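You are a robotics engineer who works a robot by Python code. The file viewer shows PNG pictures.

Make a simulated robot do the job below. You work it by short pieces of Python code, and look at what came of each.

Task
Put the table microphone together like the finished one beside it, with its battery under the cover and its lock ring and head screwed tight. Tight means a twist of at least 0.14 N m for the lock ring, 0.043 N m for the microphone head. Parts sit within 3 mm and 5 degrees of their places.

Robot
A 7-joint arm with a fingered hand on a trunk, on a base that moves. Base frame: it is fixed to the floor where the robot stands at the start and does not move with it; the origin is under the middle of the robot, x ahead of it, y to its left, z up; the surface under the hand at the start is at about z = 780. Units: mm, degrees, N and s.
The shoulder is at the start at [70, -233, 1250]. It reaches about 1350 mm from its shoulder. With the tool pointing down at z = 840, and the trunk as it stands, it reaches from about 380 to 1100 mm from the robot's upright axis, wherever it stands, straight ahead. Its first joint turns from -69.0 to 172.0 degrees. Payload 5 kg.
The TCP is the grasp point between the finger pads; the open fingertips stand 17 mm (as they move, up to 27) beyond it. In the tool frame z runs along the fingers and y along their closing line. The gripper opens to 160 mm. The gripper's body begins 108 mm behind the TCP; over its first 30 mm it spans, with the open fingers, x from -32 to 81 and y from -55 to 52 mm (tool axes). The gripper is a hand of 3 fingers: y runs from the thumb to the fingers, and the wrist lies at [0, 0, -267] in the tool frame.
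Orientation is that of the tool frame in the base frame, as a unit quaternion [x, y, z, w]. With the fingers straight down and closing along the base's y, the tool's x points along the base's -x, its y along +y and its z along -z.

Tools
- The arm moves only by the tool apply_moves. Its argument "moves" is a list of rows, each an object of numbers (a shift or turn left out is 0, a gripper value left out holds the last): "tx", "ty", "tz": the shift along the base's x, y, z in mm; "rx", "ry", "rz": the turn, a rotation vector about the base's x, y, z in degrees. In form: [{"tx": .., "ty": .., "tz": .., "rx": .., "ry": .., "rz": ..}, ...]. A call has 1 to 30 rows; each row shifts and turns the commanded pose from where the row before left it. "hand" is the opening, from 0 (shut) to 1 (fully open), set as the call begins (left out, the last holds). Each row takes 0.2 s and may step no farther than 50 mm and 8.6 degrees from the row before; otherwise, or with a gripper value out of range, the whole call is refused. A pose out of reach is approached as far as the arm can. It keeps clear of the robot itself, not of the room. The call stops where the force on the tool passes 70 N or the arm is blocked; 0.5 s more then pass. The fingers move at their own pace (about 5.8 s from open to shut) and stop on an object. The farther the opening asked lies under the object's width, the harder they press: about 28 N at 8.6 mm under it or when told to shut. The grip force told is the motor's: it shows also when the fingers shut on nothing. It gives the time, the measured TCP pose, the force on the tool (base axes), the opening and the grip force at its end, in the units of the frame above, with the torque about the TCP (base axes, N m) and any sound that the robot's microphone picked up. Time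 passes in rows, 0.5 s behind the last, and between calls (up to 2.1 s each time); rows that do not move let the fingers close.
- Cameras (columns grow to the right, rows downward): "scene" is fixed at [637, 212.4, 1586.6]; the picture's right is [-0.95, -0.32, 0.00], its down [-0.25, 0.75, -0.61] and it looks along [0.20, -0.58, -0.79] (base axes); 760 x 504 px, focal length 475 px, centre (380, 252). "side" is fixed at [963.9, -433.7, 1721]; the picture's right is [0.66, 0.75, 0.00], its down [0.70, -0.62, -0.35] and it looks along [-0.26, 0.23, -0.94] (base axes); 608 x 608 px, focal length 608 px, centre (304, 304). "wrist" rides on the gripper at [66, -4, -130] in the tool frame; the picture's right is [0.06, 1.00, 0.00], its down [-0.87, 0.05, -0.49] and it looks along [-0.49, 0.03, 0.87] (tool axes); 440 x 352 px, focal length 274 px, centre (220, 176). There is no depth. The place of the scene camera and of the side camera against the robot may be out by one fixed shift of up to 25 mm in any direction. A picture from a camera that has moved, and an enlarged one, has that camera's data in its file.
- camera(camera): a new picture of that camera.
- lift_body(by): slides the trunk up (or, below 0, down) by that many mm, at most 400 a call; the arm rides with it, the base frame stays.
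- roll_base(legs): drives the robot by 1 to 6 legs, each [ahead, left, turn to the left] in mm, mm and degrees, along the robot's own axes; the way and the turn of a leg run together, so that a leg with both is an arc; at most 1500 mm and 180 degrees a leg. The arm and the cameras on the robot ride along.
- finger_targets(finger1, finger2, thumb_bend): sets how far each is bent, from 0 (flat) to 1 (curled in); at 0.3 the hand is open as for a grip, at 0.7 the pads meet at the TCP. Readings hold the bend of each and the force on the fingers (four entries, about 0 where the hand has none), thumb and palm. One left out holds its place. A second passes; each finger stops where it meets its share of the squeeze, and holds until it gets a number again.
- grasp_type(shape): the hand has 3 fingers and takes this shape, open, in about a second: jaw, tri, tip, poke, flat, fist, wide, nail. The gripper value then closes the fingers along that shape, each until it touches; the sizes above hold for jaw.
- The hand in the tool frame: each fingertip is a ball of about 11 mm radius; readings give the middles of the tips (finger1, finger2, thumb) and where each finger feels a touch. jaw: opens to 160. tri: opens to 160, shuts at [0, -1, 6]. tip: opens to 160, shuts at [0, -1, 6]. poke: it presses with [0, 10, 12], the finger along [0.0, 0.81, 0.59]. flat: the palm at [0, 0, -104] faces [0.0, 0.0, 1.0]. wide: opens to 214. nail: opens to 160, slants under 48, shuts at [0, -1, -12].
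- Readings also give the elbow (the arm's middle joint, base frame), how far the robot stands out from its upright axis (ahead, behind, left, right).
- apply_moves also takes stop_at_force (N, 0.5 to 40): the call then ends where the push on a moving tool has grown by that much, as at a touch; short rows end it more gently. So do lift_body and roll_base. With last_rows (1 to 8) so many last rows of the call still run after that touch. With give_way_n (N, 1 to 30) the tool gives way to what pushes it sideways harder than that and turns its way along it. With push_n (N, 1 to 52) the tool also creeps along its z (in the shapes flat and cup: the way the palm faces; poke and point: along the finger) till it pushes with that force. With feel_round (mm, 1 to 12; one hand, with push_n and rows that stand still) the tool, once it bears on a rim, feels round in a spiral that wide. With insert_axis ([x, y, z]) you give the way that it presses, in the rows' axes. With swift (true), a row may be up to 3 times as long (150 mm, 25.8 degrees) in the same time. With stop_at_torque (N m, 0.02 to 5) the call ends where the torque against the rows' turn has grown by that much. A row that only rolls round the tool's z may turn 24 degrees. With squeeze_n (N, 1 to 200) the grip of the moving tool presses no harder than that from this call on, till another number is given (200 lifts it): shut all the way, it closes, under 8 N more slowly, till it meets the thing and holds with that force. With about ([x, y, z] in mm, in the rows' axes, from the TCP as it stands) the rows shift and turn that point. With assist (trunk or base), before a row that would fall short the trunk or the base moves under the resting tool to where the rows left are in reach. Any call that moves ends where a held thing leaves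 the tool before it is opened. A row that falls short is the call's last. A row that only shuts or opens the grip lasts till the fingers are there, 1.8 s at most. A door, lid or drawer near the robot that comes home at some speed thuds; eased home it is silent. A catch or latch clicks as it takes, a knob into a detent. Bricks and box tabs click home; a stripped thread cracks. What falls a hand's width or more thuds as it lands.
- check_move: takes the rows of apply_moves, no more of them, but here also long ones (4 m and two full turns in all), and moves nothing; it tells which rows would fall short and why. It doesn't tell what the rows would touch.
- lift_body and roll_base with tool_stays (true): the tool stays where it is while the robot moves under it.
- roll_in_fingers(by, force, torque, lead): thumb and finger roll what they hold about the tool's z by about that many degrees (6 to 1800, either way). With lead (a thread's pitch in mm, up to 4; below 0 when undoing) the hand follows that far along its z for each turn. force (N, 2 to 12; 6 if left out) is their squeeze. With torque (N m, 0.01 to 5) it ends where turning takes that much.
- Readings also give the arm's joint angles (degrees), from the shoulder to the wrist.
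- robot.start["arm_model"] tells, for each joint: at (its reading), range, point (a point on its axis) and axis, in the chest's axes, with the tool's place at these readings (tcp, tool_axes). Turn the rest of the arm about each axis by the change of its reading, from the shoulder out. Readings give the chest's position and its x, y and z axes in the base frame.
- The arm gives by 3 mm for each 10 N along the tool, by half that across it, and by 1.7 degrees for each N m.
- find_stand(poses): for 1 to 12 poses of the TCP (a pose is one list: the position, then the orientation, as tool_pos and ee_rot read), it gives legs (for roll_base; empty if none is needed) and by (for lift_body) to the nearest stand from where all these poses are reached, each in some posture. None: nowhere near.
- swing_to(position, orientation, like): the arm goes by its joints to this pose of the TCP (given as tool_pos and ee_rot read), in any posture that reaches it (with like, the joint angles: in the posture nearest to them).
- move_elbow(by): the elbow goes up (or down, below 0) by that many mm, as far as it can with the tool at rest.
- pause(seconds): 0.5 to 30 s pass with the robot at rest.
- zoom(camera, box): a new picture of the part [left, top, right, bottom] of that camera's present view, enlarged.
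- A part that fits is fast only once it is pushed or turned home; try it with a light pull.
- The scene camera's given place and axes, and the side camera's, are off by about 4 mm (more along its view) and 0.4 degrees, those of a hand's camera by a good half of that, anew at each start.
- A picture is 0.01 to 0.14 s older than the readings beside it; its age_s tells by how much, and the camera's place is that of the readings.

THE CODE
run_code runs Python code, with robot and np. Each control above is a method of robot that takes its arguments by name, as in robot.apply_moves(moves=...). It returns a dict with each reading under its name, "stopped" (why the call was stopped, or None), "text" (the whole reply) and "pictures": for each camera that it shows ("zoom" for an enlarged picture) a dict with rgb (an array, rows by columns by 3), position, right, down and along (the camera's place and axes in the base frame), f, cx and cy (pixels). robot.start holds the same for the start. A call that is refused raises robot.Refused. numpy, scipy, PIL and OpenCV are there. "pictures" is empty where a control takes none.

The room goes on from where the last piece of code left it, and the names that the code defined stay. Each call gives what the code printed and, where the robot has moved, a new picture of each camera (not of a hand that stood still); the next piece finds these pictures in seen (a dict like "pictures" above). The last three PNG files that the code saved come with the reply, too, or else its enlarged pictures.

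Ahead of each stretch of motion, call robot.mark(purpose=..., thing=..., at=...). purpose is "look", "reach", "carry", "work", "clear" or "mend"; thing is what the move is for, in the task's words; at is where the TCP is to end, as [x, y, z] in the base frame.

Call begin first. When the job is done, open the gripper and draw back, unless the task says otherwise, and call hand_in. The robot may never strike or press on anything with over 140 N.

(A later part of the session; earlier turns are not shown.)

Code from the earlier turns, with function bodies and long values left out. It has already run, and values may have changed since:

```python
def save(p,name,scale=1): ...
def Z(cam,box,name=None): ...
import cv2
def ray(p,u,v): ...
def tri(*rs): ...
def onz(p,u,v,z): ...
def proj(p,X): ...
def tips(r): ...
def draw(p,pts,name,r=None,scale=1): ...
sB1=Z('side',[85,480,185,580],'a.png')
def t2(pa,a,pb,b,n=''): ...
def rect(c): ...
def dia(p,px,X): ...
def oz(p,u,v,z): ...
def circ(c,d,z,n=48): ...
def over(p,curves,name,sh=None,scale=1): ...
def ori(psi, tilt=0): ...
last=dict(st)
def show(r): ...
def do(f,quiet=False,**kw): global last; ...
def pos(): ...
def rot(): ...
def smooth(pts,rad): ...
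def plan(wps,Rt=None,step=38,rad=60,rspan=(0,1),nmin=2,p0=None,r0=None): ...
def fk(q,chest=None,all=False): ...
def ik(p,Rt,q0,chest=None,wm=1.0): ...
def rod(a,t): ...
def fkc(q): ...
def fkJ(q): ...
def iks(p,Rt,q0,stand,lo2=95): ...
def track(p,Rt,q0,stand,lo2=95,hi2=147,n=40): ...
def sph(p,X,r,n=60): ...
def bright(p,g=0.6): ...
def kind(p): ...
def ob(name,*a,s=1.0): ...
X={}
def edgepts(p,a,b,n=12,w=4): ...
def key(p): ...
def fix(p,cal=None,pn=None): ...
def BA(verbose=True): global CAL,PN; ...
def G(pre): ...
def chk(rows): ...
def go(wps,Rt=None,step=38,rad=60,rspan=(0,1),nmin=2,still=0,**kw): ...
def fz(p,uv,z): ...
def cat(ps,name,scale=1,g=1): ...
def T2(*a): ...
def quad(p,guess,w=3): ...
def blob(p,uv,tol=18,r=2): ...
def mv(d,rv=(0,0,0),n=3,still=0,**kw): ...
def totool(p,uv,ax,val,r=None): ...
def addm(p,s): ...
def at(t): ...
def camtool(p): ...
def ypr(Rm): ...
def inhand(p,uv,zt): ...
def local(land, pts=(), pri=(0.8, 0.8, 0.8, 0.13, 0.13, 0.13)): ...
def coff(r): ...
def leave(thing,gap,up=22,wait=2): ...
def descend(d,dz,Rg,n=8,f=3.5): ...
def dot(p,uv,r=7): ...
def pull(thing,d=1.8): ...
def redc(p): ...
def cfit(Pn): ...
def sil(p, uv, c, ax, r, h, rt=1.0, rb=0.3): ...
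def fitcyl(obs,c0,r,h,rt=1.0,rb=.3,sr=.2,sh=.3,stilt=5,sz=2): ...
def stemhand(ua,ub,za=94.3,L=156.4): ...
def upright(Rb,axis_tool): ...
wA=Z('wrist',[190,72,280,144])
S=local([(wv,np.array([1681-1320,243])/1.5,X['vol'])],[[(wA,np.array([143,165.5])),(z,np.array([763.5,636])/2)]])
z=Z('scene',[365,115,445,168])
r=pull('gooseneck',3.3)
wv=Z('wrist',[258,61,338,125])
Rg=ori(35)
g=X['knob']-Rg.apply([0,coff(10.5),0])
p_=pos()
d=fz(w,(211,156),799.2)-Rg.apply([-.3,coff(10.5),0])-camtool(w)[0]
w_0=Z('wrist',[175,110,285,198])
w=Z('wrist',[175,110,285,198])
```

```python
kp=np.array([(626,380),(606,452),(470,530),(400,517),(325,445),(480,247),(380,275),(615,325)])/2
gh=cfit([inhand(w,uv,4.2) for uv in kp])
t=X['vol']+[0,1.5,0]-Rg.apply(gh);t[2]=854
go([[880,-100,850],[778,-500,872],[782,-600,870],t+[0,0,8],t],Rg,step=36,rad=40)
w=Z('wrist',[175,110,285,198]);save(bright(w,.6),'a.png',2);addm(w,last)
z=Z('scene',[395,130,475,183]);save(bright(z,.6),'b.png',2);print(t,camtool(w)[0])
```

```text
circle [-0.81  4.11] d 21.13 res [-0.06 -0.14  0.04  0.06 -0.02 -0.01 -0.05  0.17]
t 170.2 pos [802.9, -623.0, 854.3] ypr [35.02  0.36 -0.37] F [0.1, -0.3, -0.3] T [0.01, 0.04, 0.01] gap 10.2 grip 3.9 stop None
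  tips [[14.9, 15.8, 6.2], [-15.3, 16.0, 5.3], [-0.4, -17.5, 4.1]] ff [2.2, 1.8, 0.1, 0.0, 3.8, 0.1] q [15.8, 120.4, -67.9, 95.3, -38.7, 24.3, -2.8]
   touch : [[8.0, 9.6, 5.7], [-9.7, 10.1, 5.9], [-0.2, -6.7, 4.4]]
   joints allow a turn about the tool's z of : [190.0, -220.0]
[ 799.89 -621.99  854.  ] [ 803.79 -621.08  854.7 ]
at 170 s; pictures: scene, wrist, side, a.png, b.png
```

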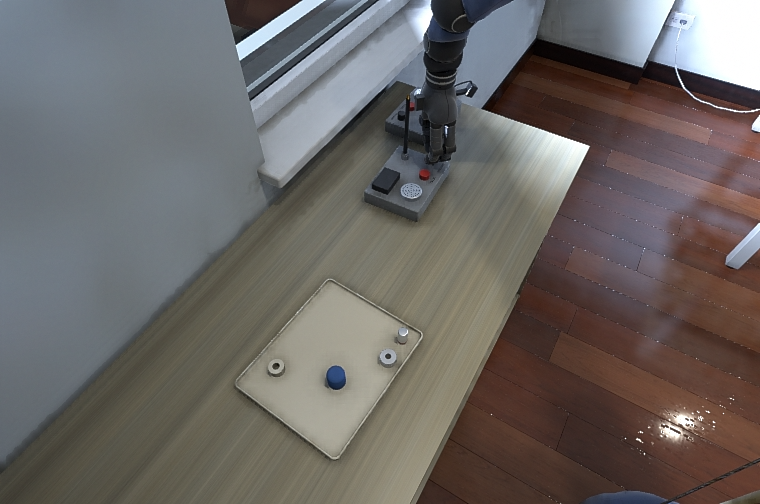

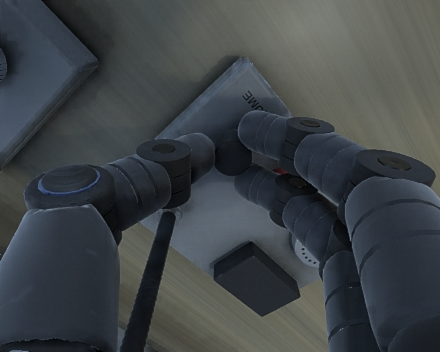

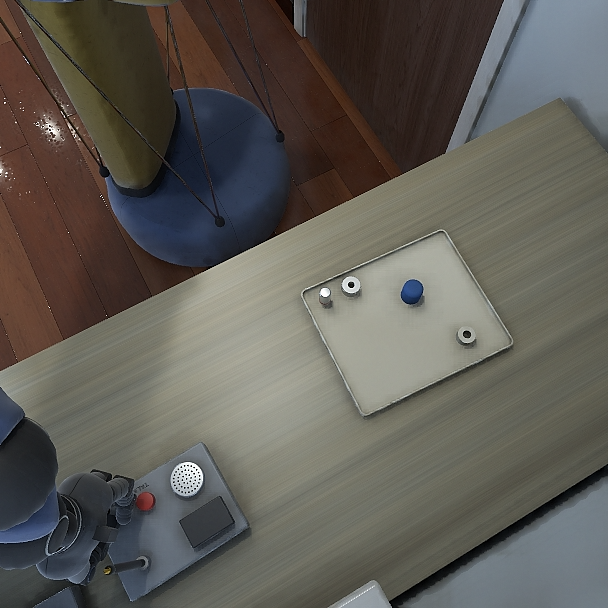

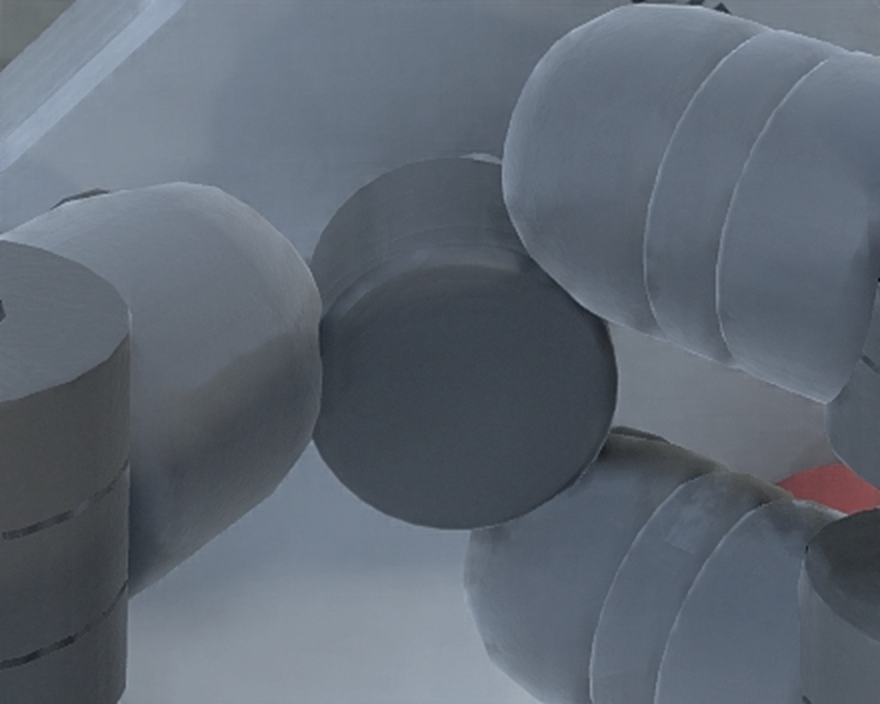

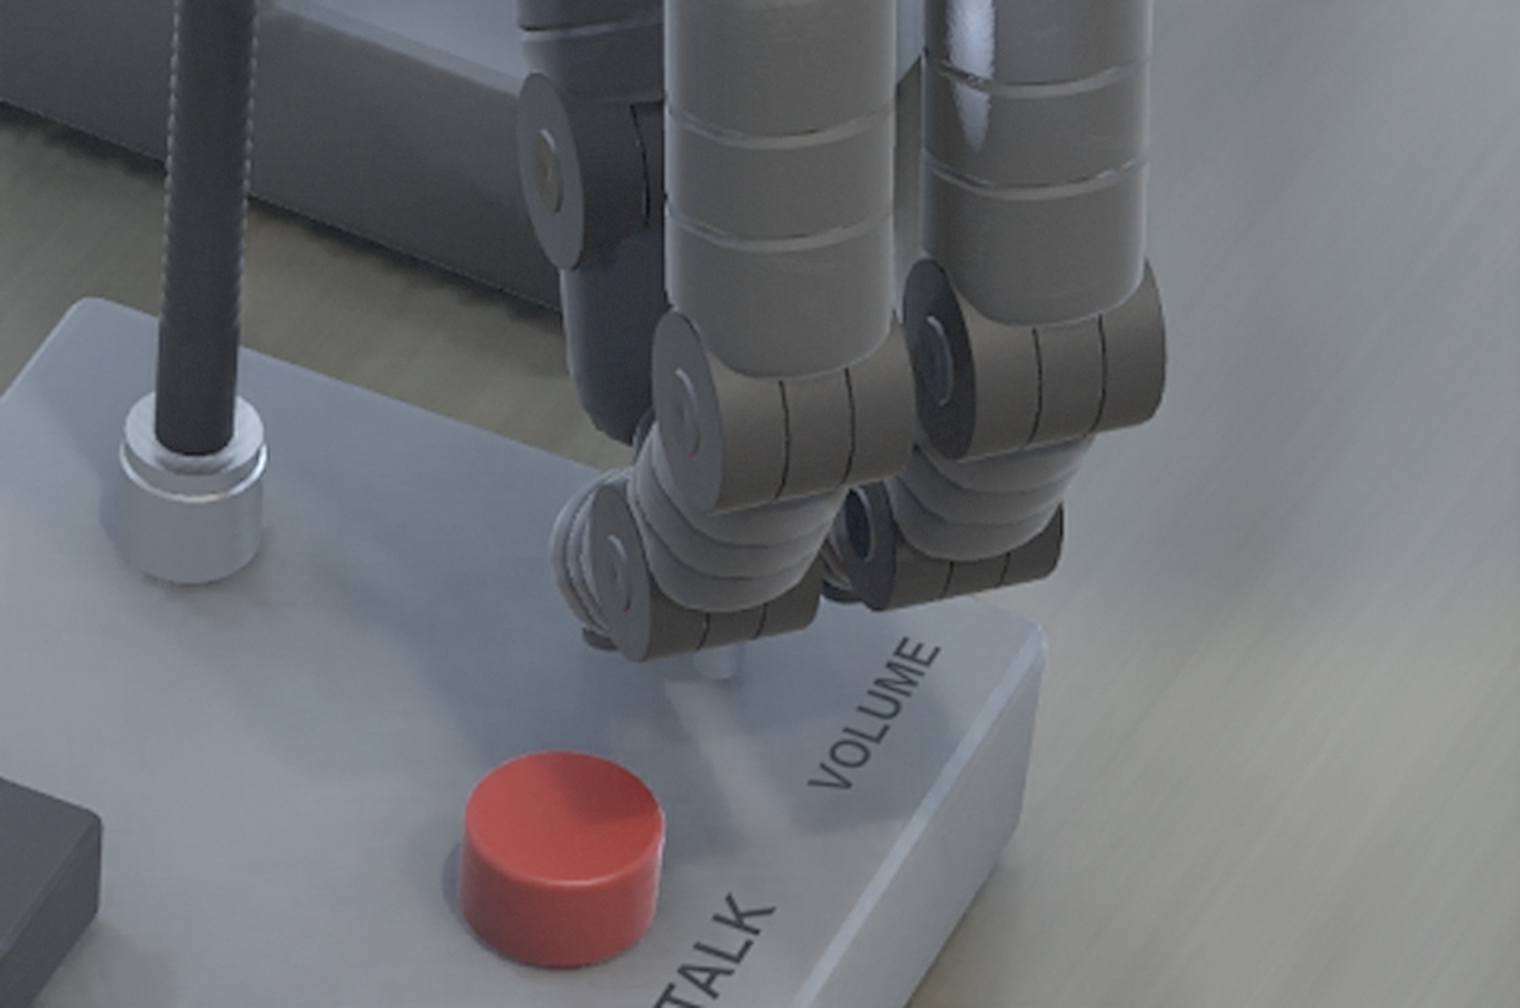

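```python
def ortho(p,c,zz,hw,res=.1):
    n=int(2*hw/res);g=(np.arange(n)+.5)*res-hw;Pw=np.stack(np.broadcast_arrays(c[0]+g[None,:],c[1]+g[:,None],zz),-1);u=proj(fix(p),Pw)-.5
    return cv2.remap(p['rgb'].astype('float32').mean(2),u[...,0].astype('float32'),u[...,1].astype('float32'),cv2.INTER_CUBIC)
def patch(p,ref,c,zz,hw=4.5,sr=4):
    A=ortho(ref,c,zz,hw);B=cv2.GaussianBlur(ortho(p,c,zz,hw+sr),(0,0),1);m=cv2.matchTemplate(B,A,cv2.TM_CCOEFF_NORMED);_,v,_,l=cv2.minMaxLoc(m)
    d=np.array(l)*.1-sr;print('match',round(v,2),d);return (p,proj(fix(p),np.r_[c[:2]+d,zz]),np.r_[c[:2],zz])
ZB=G('pk')[:,2].mean()
wt_=Z('wrist',[205,50,295,122]);cE=fz(sB1,(108,190),ZB);print(cE)
l1=patch(wt_,sB1,cE,ZB)
wc_=Z('wrist',[200,230,320,326]);cat([wt_,wc_],'a.png',2,.6)
s=Z('side',[70,470,170,570]);save(bright(s,.6),'b.png',2)
```

```text
[ 775.71 -625.94  819.3 ]
match 0.88 [0.9 2.1]
at 170 s; pictures: a.png, b.png
```

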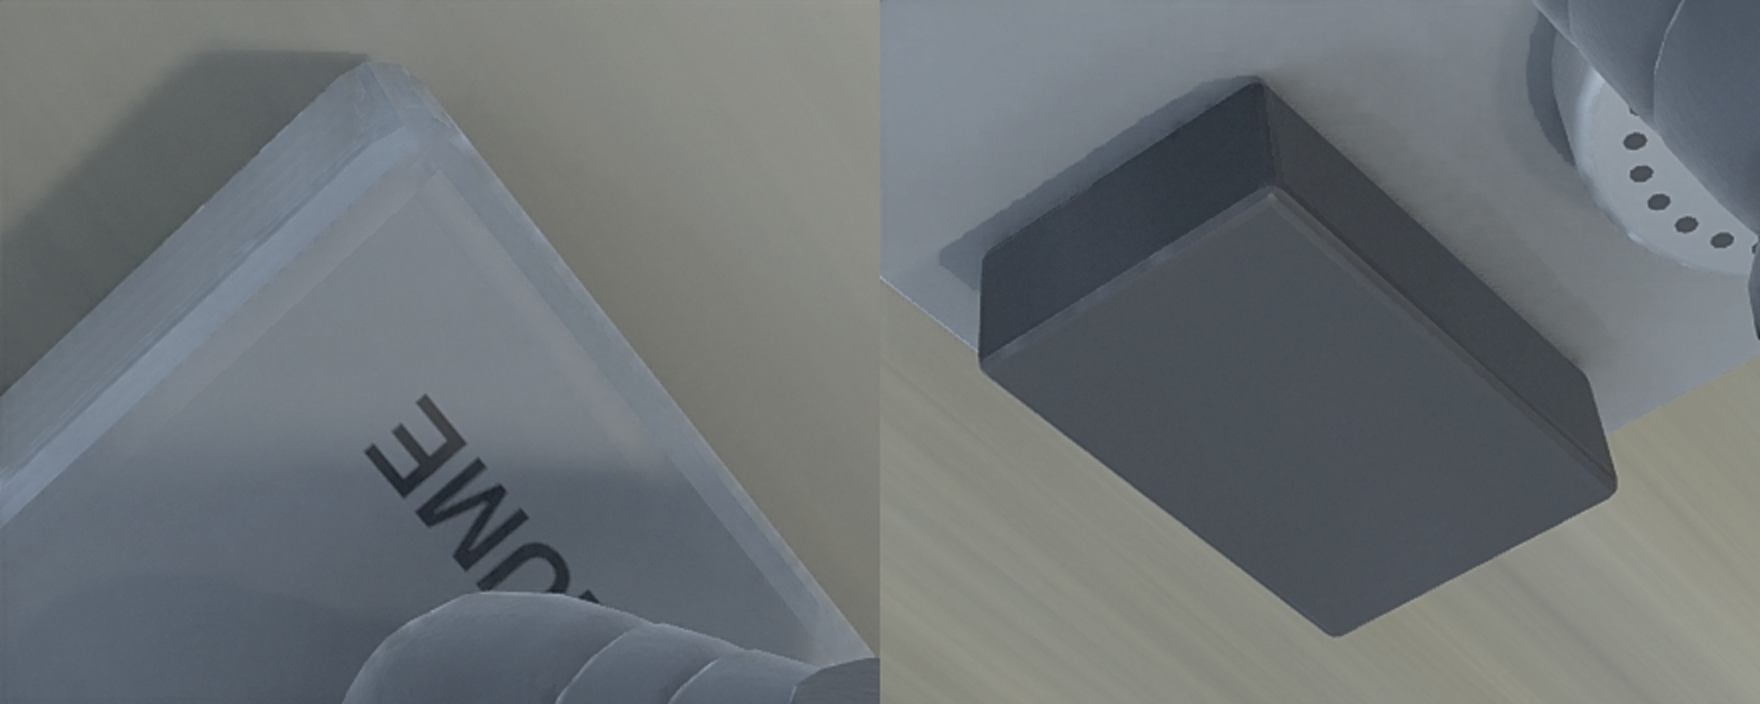

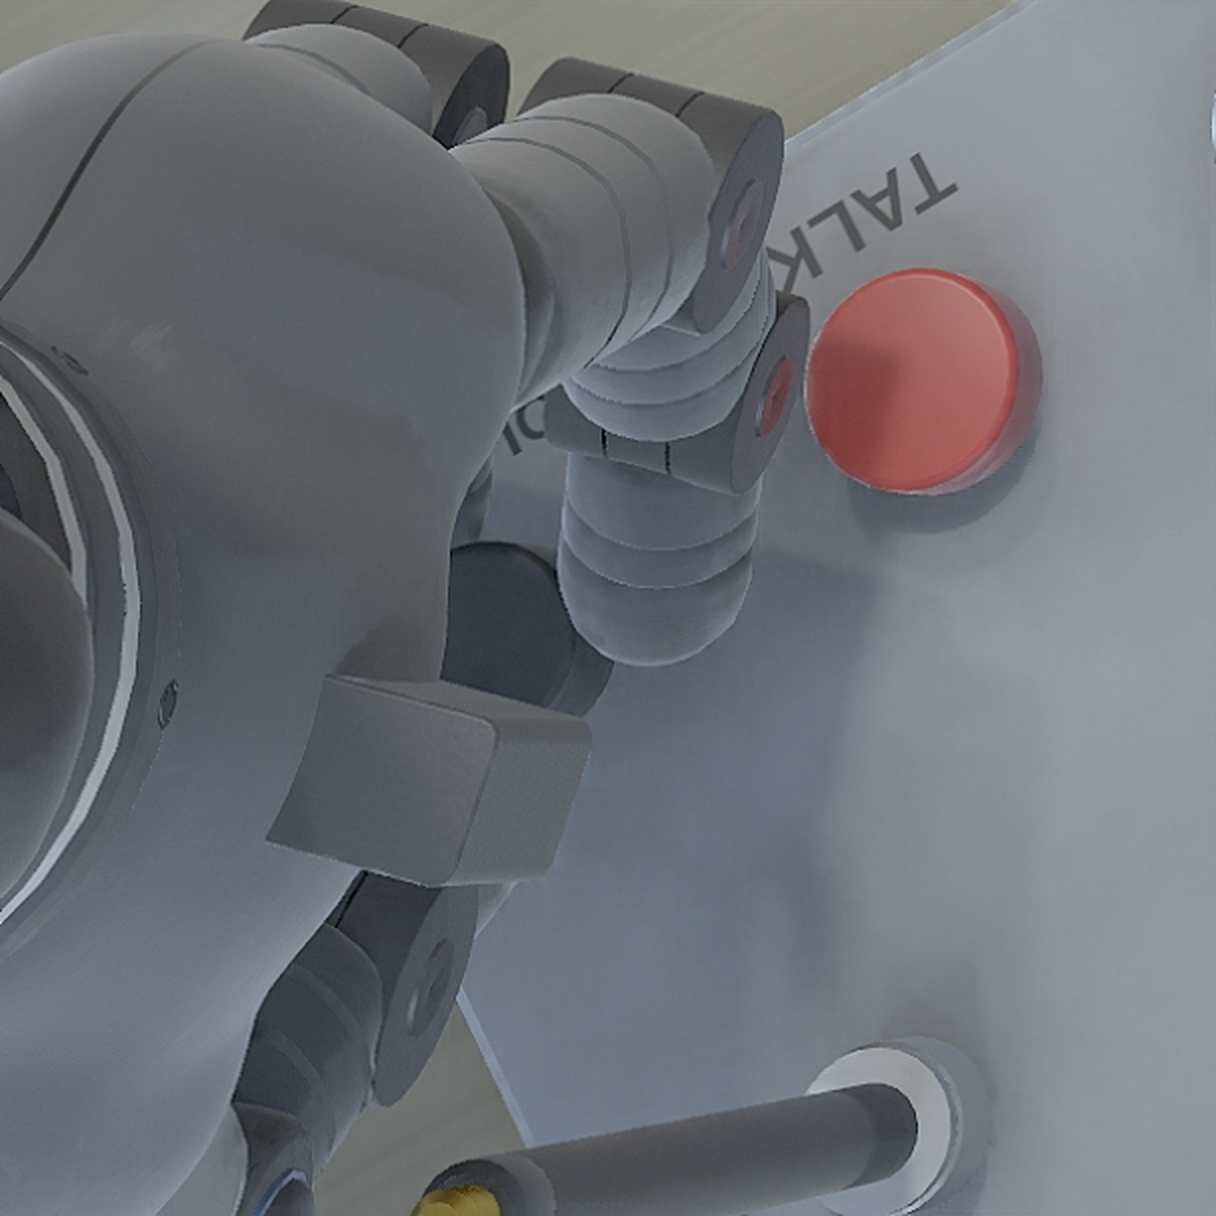

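```python
local([l1])
x=fitcyl([(w,np.array([(618,380),(598,453),(560,493),(465,529),(390,514),(315,445),(313,255),(345,199),(400,166),(450,157)])/2),(s,np.array([(455,548),(490,541),(530,550),(556,570),(612,665),(603,692),(587,713)])/2)],np.r_[X['vol'][:2]+[2,-1],836],10.55,16.5,rt=1.0,sz=1.5)
print('need',X['vol']-x[:3])
```

```text
pn [-0.77 -1.46 -0.32  0.12 -0.05 -0.03] res [-0.28 -0.53]
bottom [ 801.76 -621.36  836.13] lean x,y [-3.79  4.01] d 20.46 h 17.32 res [ 0.07  0.18  0.06  0.02 -0.11  0.25 -0.61 -0.1   0.15  0.39  0.07  0.03  0.02 -0.79  0.16  0.2  -0.04]
need [-3.56  1.71 -7.31]
at 170 s; pictures: none, as the robot has not moved
```

```python
def cylc(x):
    ax=np.r_[np.tan(np.radians(x[3:5])),1];ax/=np.linalg.norm(ax);a=np.cross(ax,[0,1,0]);a/=np.linalg.norm(a);b=np.cross(ax,a);t=np.linspace(0,2*np.pi,60)[:,None]
    c=x[:3]+x[5]*(a*np.cos(t)+b*np.sin(t));return [c,c+ax*(x[6]-.7)]
ow=np.array([(618,380),(598,453),(560,493),(465,529),(390,514),(315,445),(313,255),(345,199),(400,166),(450,157)])/2
x2=fitcyl([(w,ow)],np.r_[X['vol'][:2]+[2,-1],835.5],10.55,16.5,rt=1.0,sz=.7)
over(fix(bright(w,.6)),cylc(x2),'a.png',sh=np.zeros(3),scale=2);over(fix(bright(s,.6)),cylc(x2),'b.png',sh=np.zeros(3),scale=2)
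print(proj(fix(w),np.r_[X['vol'][:2],ZB])*2)
```

```text
bottom [ 800.93 -620.45  835.55] lean x,y [1.   1.43] d 21.1 h 16.56 res [-0.01  0.02 -0.05  0.09 -0.04 -0.02 -0.06  0.11  0.   -0.04]
[475.57 192.35]
at 170 s; pictures: a.png, b.png
```

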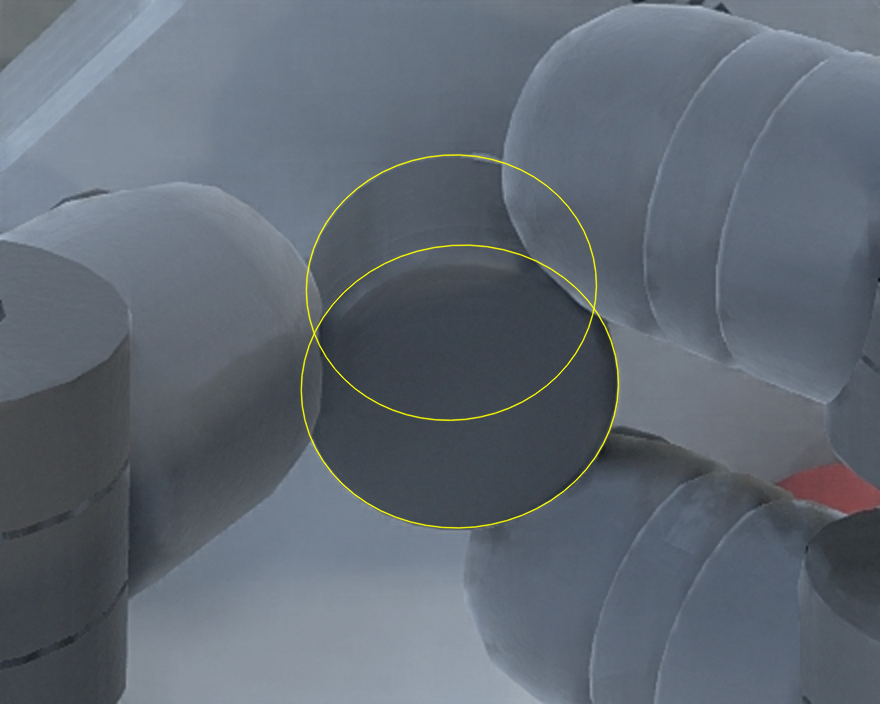

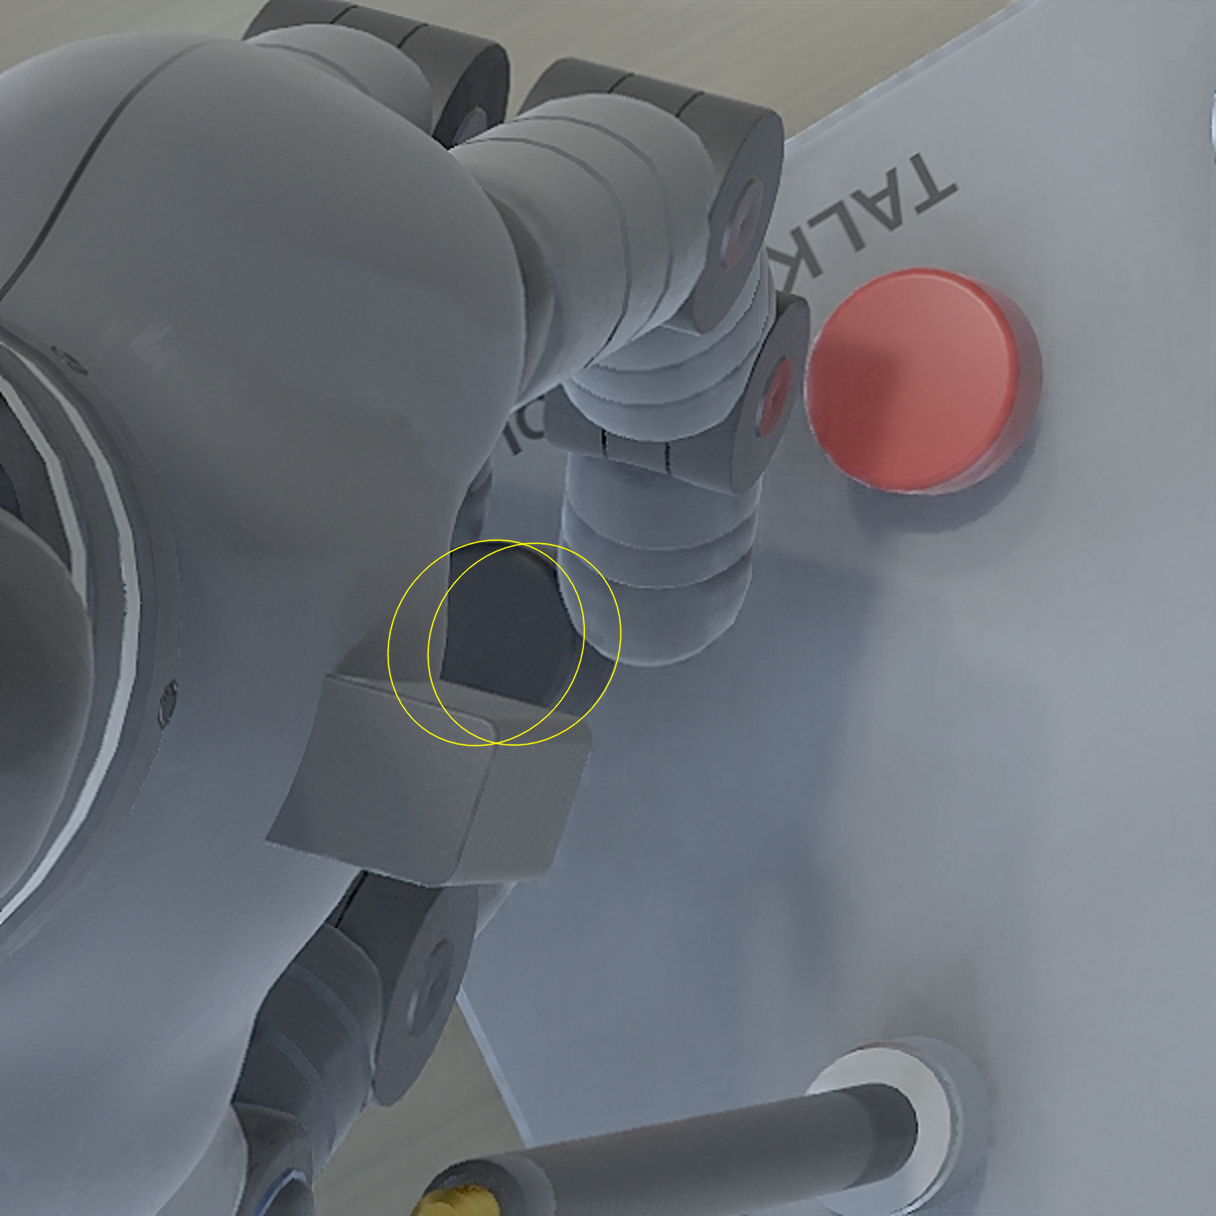

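```python
do(robot.apply_moves,moves=[dict(tx=-1.4,ty=.55,tz=-1.5)]*2+[dict(tz=-1.5)]*17,stop_at_force=14,squeeze_n=8)
w=Z('wrist',[175,110,285,198]);save(bright(w,.6),'a.png',2)
z=Z('scene',[395,130,475,183]);save(bright(z,.6),'b.png',1)
s=Z('side',[70,470,170,570]);save(bright(s,.6),'c.png',1)
```

```text
t 174.2 pos [800.5, -622.6, 836.2] ypr [35.02  0.21 -0.29] F [2.5, 1.9, 2.8] T [0.0, -0.01, -0.02] gap 11.1 grip 8.1 stop stopped in row 17: the force on the tool changed by as much as was asked; the commanded pose now lies on the row's line, as far along as the tool got
  tips [[14.9, 15.2, 6.0], [-14.7, 16.0, 5.2], [0.3, -14.6, 3.9]] ff [3.8, 5.8, 0.0, 0.0, 7.4, 0.1] q [15.9, 119.3, -69.0, 95.2, -37.7, 23.3, -2.6]
   touch : [[7.8, 10.9, 6.1], [-9.3, 10.0, 4.8], [-1.1, -6.3, 4.2]]
   joints allow a turn about the tool's z of : [190.0, -210.0]
   heard : snap
   stopped in row 17 : the force on the tool changed by as much as was asked; the commanded pose now lies on the row's line, as far along as the tool got
at 174 s; pictures: scene, wrist, side, a.png, b.png, c.png
```

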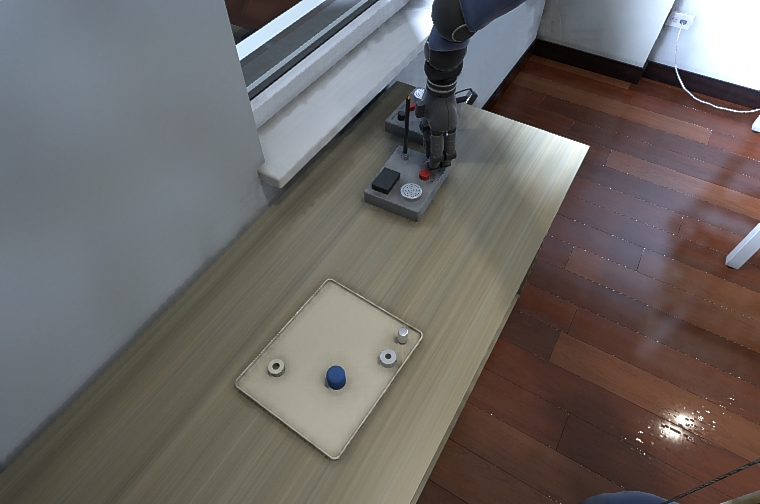

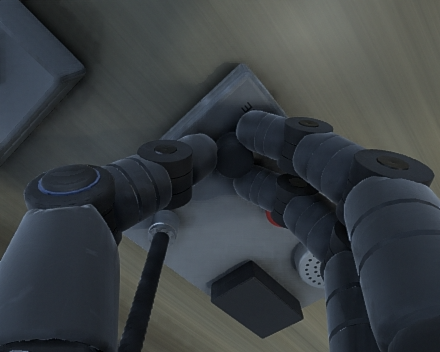

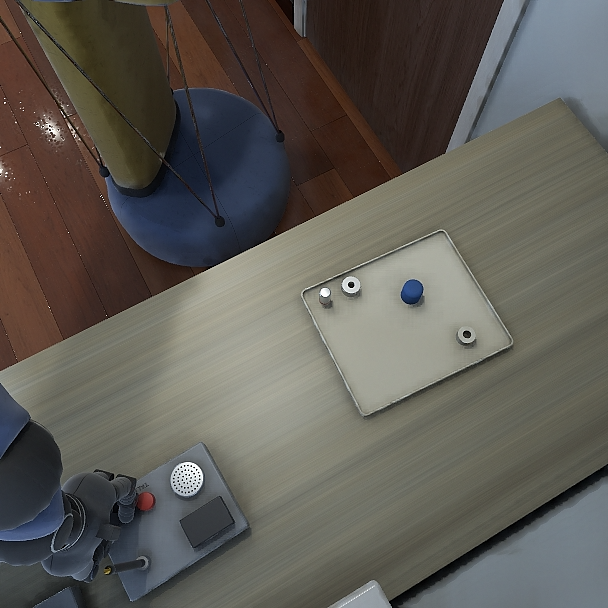

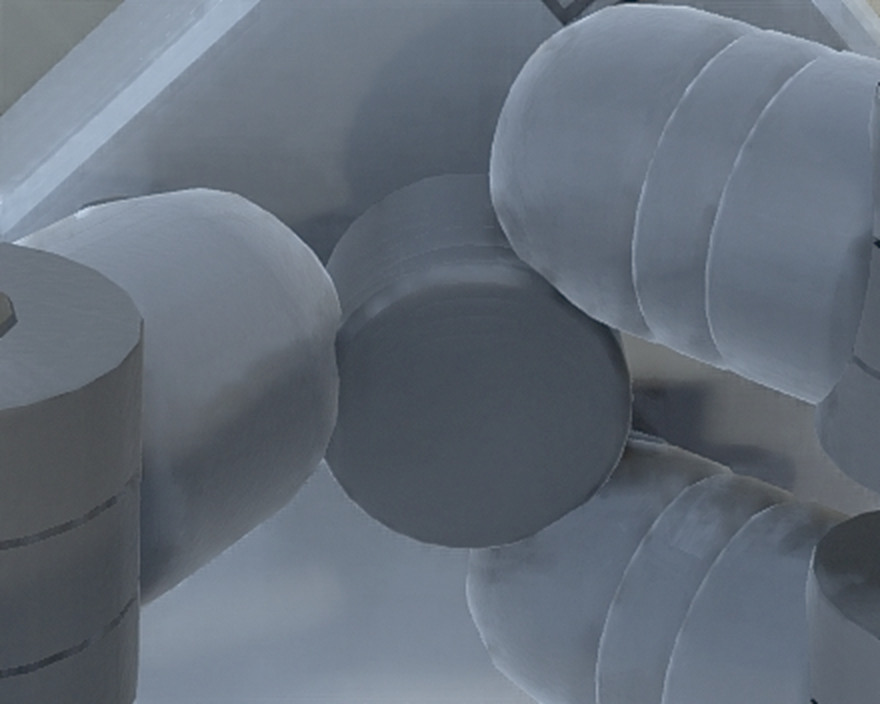

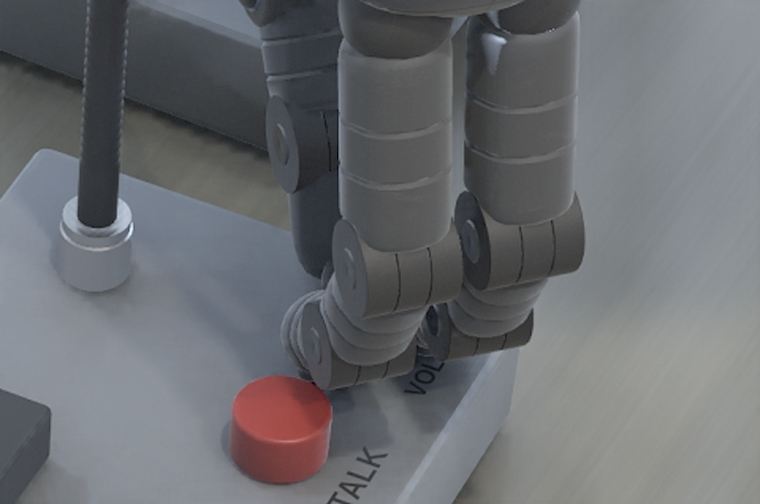

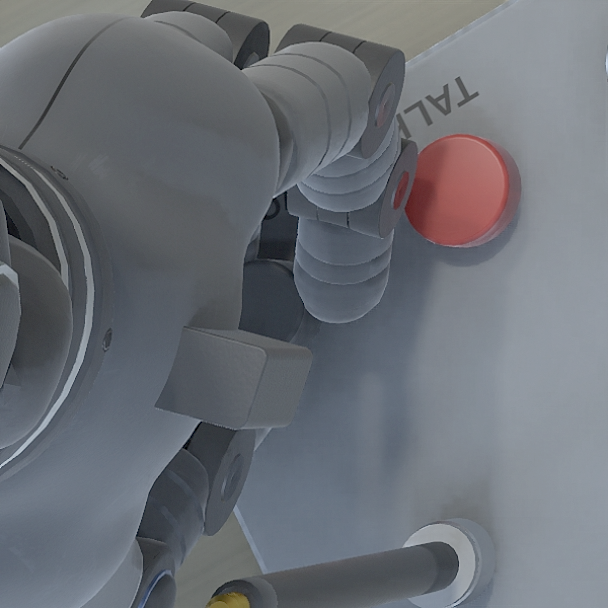

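```python
r=pull('volume knob',3.0)
def caps(gap):
    yt=gap/2+11.65;yf=gap/2+10.35;L=[]
    def ch(pts,rs):
        for (a,b),(ra,rb) in zip(zip(pts[:-1],pts[1:]),zip(rs[:-1],rs[1:])):
            for t in np.linspace(0,1,10): L.append(np.r_[np.array(a)*(1-t)+np.array(b)*t,ra*(1-t)+rb*t])
    ch([(0,-yt,5),(0,-yt-14,-20.7),(0,-yt-37,-54)],[11,15,17])
    for x in(15,-15): ch([(x,yf,6),(x,yf+19.5,-16.4),(x,yf+33,-55)],[11,12.5,13])
    return np.array(L)
def dcyl(Q,c,r,top): 
    dx=np.linalg.norm(Q[:,:2]-c[:2],axis=1)-r;dz=Q[:,2]-top;return np.hypot(np.maximum(dx,0),np.maximum(dz,0))+np.minimum(np.maximum(dx,dz),0)
def drim(Q,p,ang):
    n=np.array([np.cos(np.radians(ang)),np.sin(np.radians(ang))]);dx=np.abs((Q[:,:2]-p)@n-2)-2;dz=Q[:,2]-793.2;return np.hypot(np.maximum(dx,0),np.maximum(dz,0))
C_=caps(28.5)
for psi in range(-130,230,10):
    Rg=ori(psi);g=np.r_[X['ring'][:2],802]-Rg.apply([0,1.5,0]);Q=g+Rg.apply(C_[:,:3])
    print(psi,np.array([(dcyl(Q,X['head'],9,820)-C_[:,3]).min(),(drim(Q,np.array([735.25,-85.9]),164.6)-C_[:,3]).min()]),end=' | ')
```

```text
t 175.3 pos [799.5, -621.3, 838.5] ypr [35.02  0.14 -0.44] F [3.8, 1.7, -2.7] T [0.01, -0.02, -0.02] gap 10.6 grip 7.7 stop None
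  tips [[14.9, 15.2, 6.0], [-15.0, 16.4, 6.0], [0.7, -16.4, 5.1]] ff [3.3, 5.1, 0.0, 0.0, 6.7, 0.0] q [16.0, 119.5, -69.0, 95.5, -37.7, 23.1, -2.5]
   mean force : [3.53, 1.47, -2.2]
   touch : [[7.6, 9.9, 6.2], [-8.7, 10.1, 6.3], [-1.3, -5.3, 4.9]]
   joints allow a turn about the tool's z of : [190.0, -210.0]
-130 [ 8.07 -7.19] | -120 [12.62 -7.2 ] | -110 [17.39 -7.2 ] | -100 [22.18 -7.2 ] | -90 [26.87 -7.2 ] | -80 [22.59 -7.18] | -70 [16.57 -6.28] | -60 [ 9.85 -3.99] | -50 [ 2.82 -0.7 ] | -40 [-4.26  3.23] | -30 [-10.71   5.68] | -20 [-14.71   1.36] | -10 [-14.71  -2.5 ] | 0 [-9.95 -5.67] | 10 [-3.29 -7.74] | 20 [ 3.8 -8.2] | 30 [10.79 -8.2 ] | 40 [17.46 -8.2 ] | 50 [23.34 -8.2 ] | 60 [26.23 -8.2 ] | 70 [21.52 -8.06] | 80 [16.72 -8.11] | 90 [11.97 -8.2 ] | 100 [ 7.48 -8.2 ] | 110 [ 2.77 -8.2 ] | 120 [-3.01 -8.2 ] | 130 [-9.73 -8.2 ] | 140 [-16.38  -7.63] | 150 [-15.21  -5.45] | 160 [-9.27 -2.21] | 170 [-10.35   1.69] | 180 [-16.01   6.04] | 190 [-15.63   2.91] | 200 [-8.75 -0.99] | 210 [-2.18 -4.21] | 220 [ 3.5  -6.41] |
at 175 s; pictures: scene, wrist, side
```

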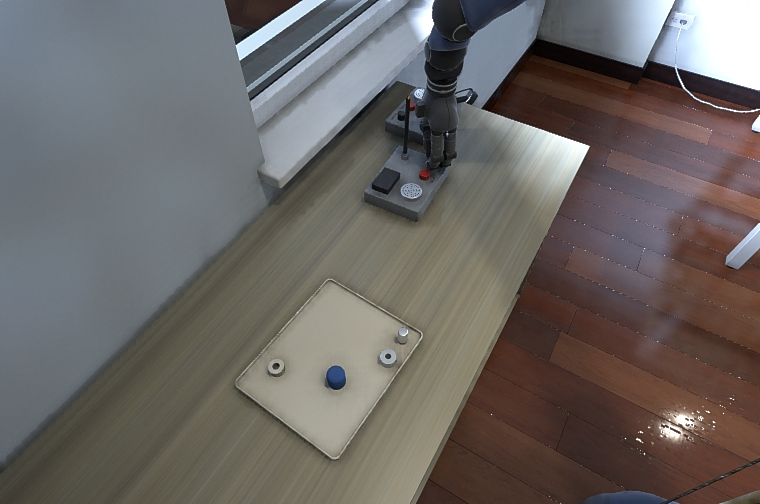

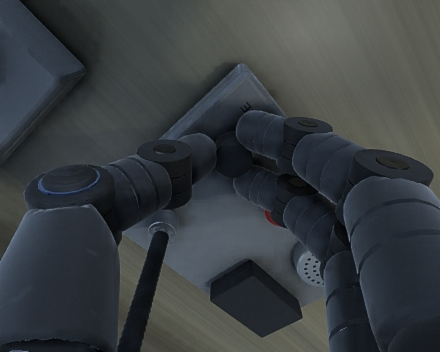

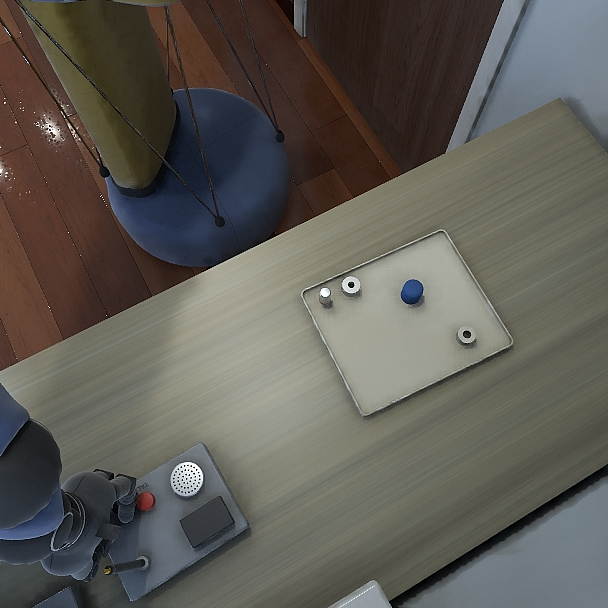

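```python
leave('volume knob',20,up=26)
Rg=ori(-54);g=np.r_[X['ring'][:2],802]-Rg.apply([0,1.2,0])
robot.mark(purpose='reach',thing='lock ring',at=list(g))
go([[778,-598,884],[g[0],g[1]-3,884],[g[0],g[1],842]],Rg,step=40,rad=36,rspan=(.18,.9),hand=30/160)
w=Z('wrist',[160,80,300,192]);save(bright(w,.8),'a.png',2);addm(w,last)
print(proj(fix(w),X['ring'])*2,camtool(w)[0],g)
zS=Z('scene',[370,85,465,180],'b.png');sS=Z('side',[80,490,180,590],'c.png')
```

```text
t 183.8 pos [747.5, -131.6, 843.8] ypr [-54.26   0.     0.  ] F [-0.4, 0.4, 0.4] T [-0.02, -0.01, 0.01] gap 29.4 grip 0.1 stop None
  tips [[14.6, 25.0, 5.5], [-15.0, 25.0, 6.9], [0.4, -27.0, 4.6]] ff [0.0, 0.0, 0.1, 0.0, 0.0, 0.1] q [-28.0, 107.1, 9.6, 124.2, -65.7, 1.5, 132.1]
   joints allow a turn about the tool's z of : [40.0, -310.0]
[422.06 311.33] [ 748.34 -133.2   844.01] [ 747.78 -132.24  802.  ]
at 184 s; pictures: scene, wrist, side, a.png, b.png, c.png
```

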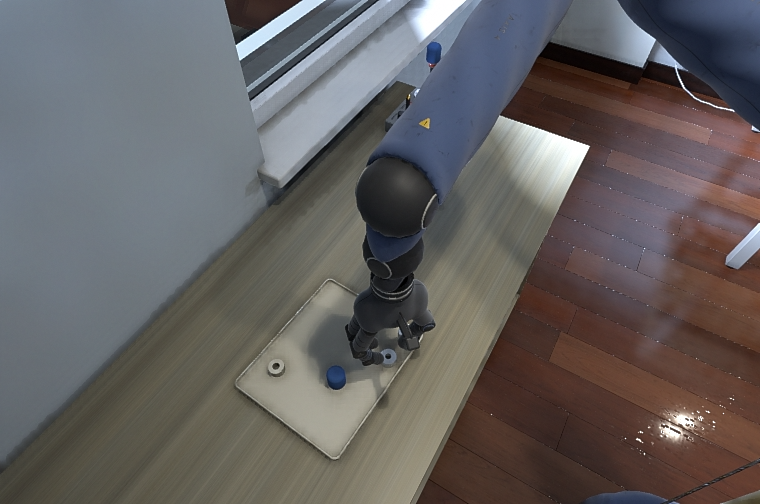

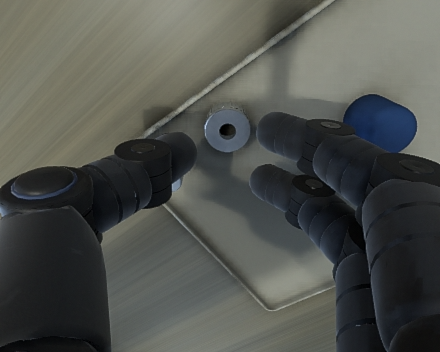

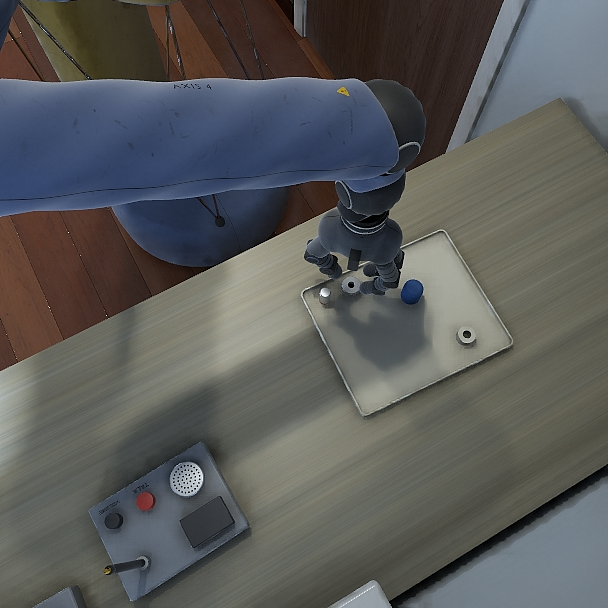

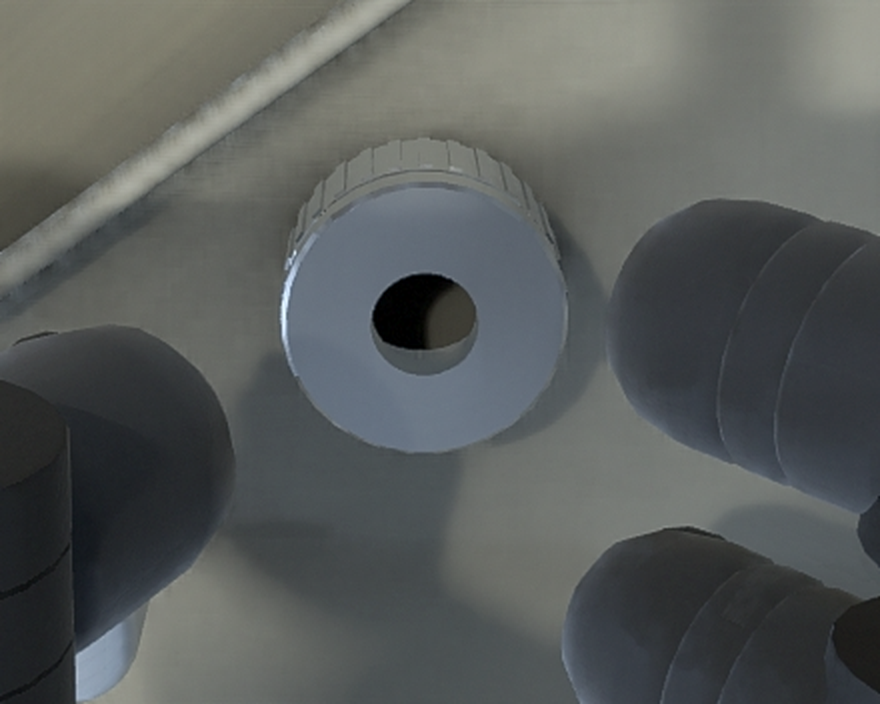

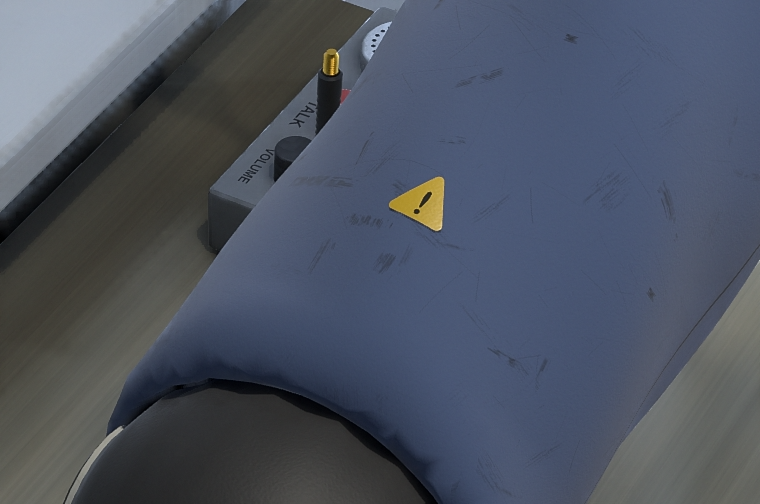

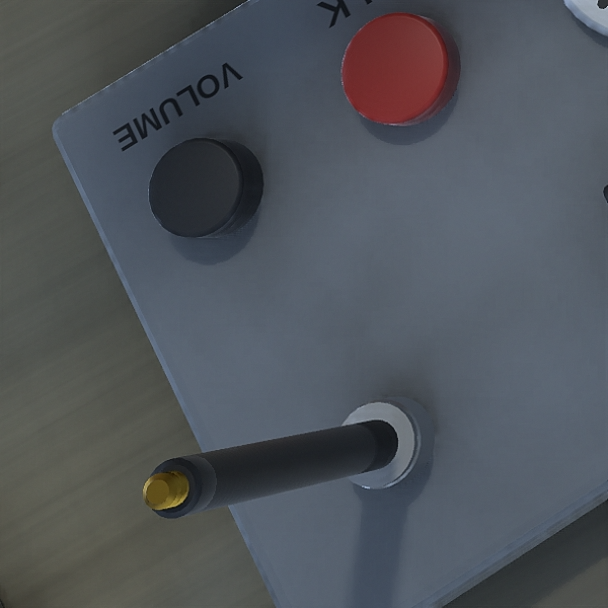

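```python
X_top=T2(zS,(331.5,52.5),sS,(159,491));print('socket',X['socket'])
d=fz(w,(212.5,162),800.1)-Rg.apply([-.3,0.3,0])-camtool(w)[0];print(d)
e=Rg.apply([0,1,0])
rows=plan([pos()+[d[0],d[1],-35]],Rg,step=7)+[dict(tx=float(e[0]*.8),ty=float(e[1]*.8),tz=-1.2)]*3+[dict(tz=-1.2)]*6
do(robot.apply_moves,moves=rows,stop_at_force=3.5)
w=Z('wrist',[120,80,320,240]);save(bright(w,.7),'a.png',2)
s=Z('side',[290,230,400,340],'b.png')
```

```text
[ 866.93 -619.85  993.08] [0.18, 0.18]
socket [ 867.03 -620.93  832.91]
[  1.15   0.87 -43.91]
t 187.7 pos [751.5, -129.9, 802.7] ypr [-53.75   0.15   0.05] F [0.2, 0.5, -0.2] T [0.01, 0.02, 0.0] gap 30.5 grip 0.1 stop stopped in row 16: the force on the tool changed by as much as was asked; the commanded pose now lies on the row's line, as far along as the tool got
  tips [[14.6, 25.0, 5.5], [-15.1, 25.3, 5.7], [0.4, -27.0, 4.6]] ff [0.0, 0.1, 0.1, 0.0, 0.0, 0.1] q [-35.6, 108.5, 11.1, 122.3, -60.4, -0.8, 131.1]
   joints allow a turn about the tool's z of : [40.0, -310.0]
   stopped in row 16 : the force on the tool changed by as much as was asked; the commanded pose now lies on the row's line, as far along as the tool got
at 188 s; pictures: scene, wrist, side, a.png, b.png
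```

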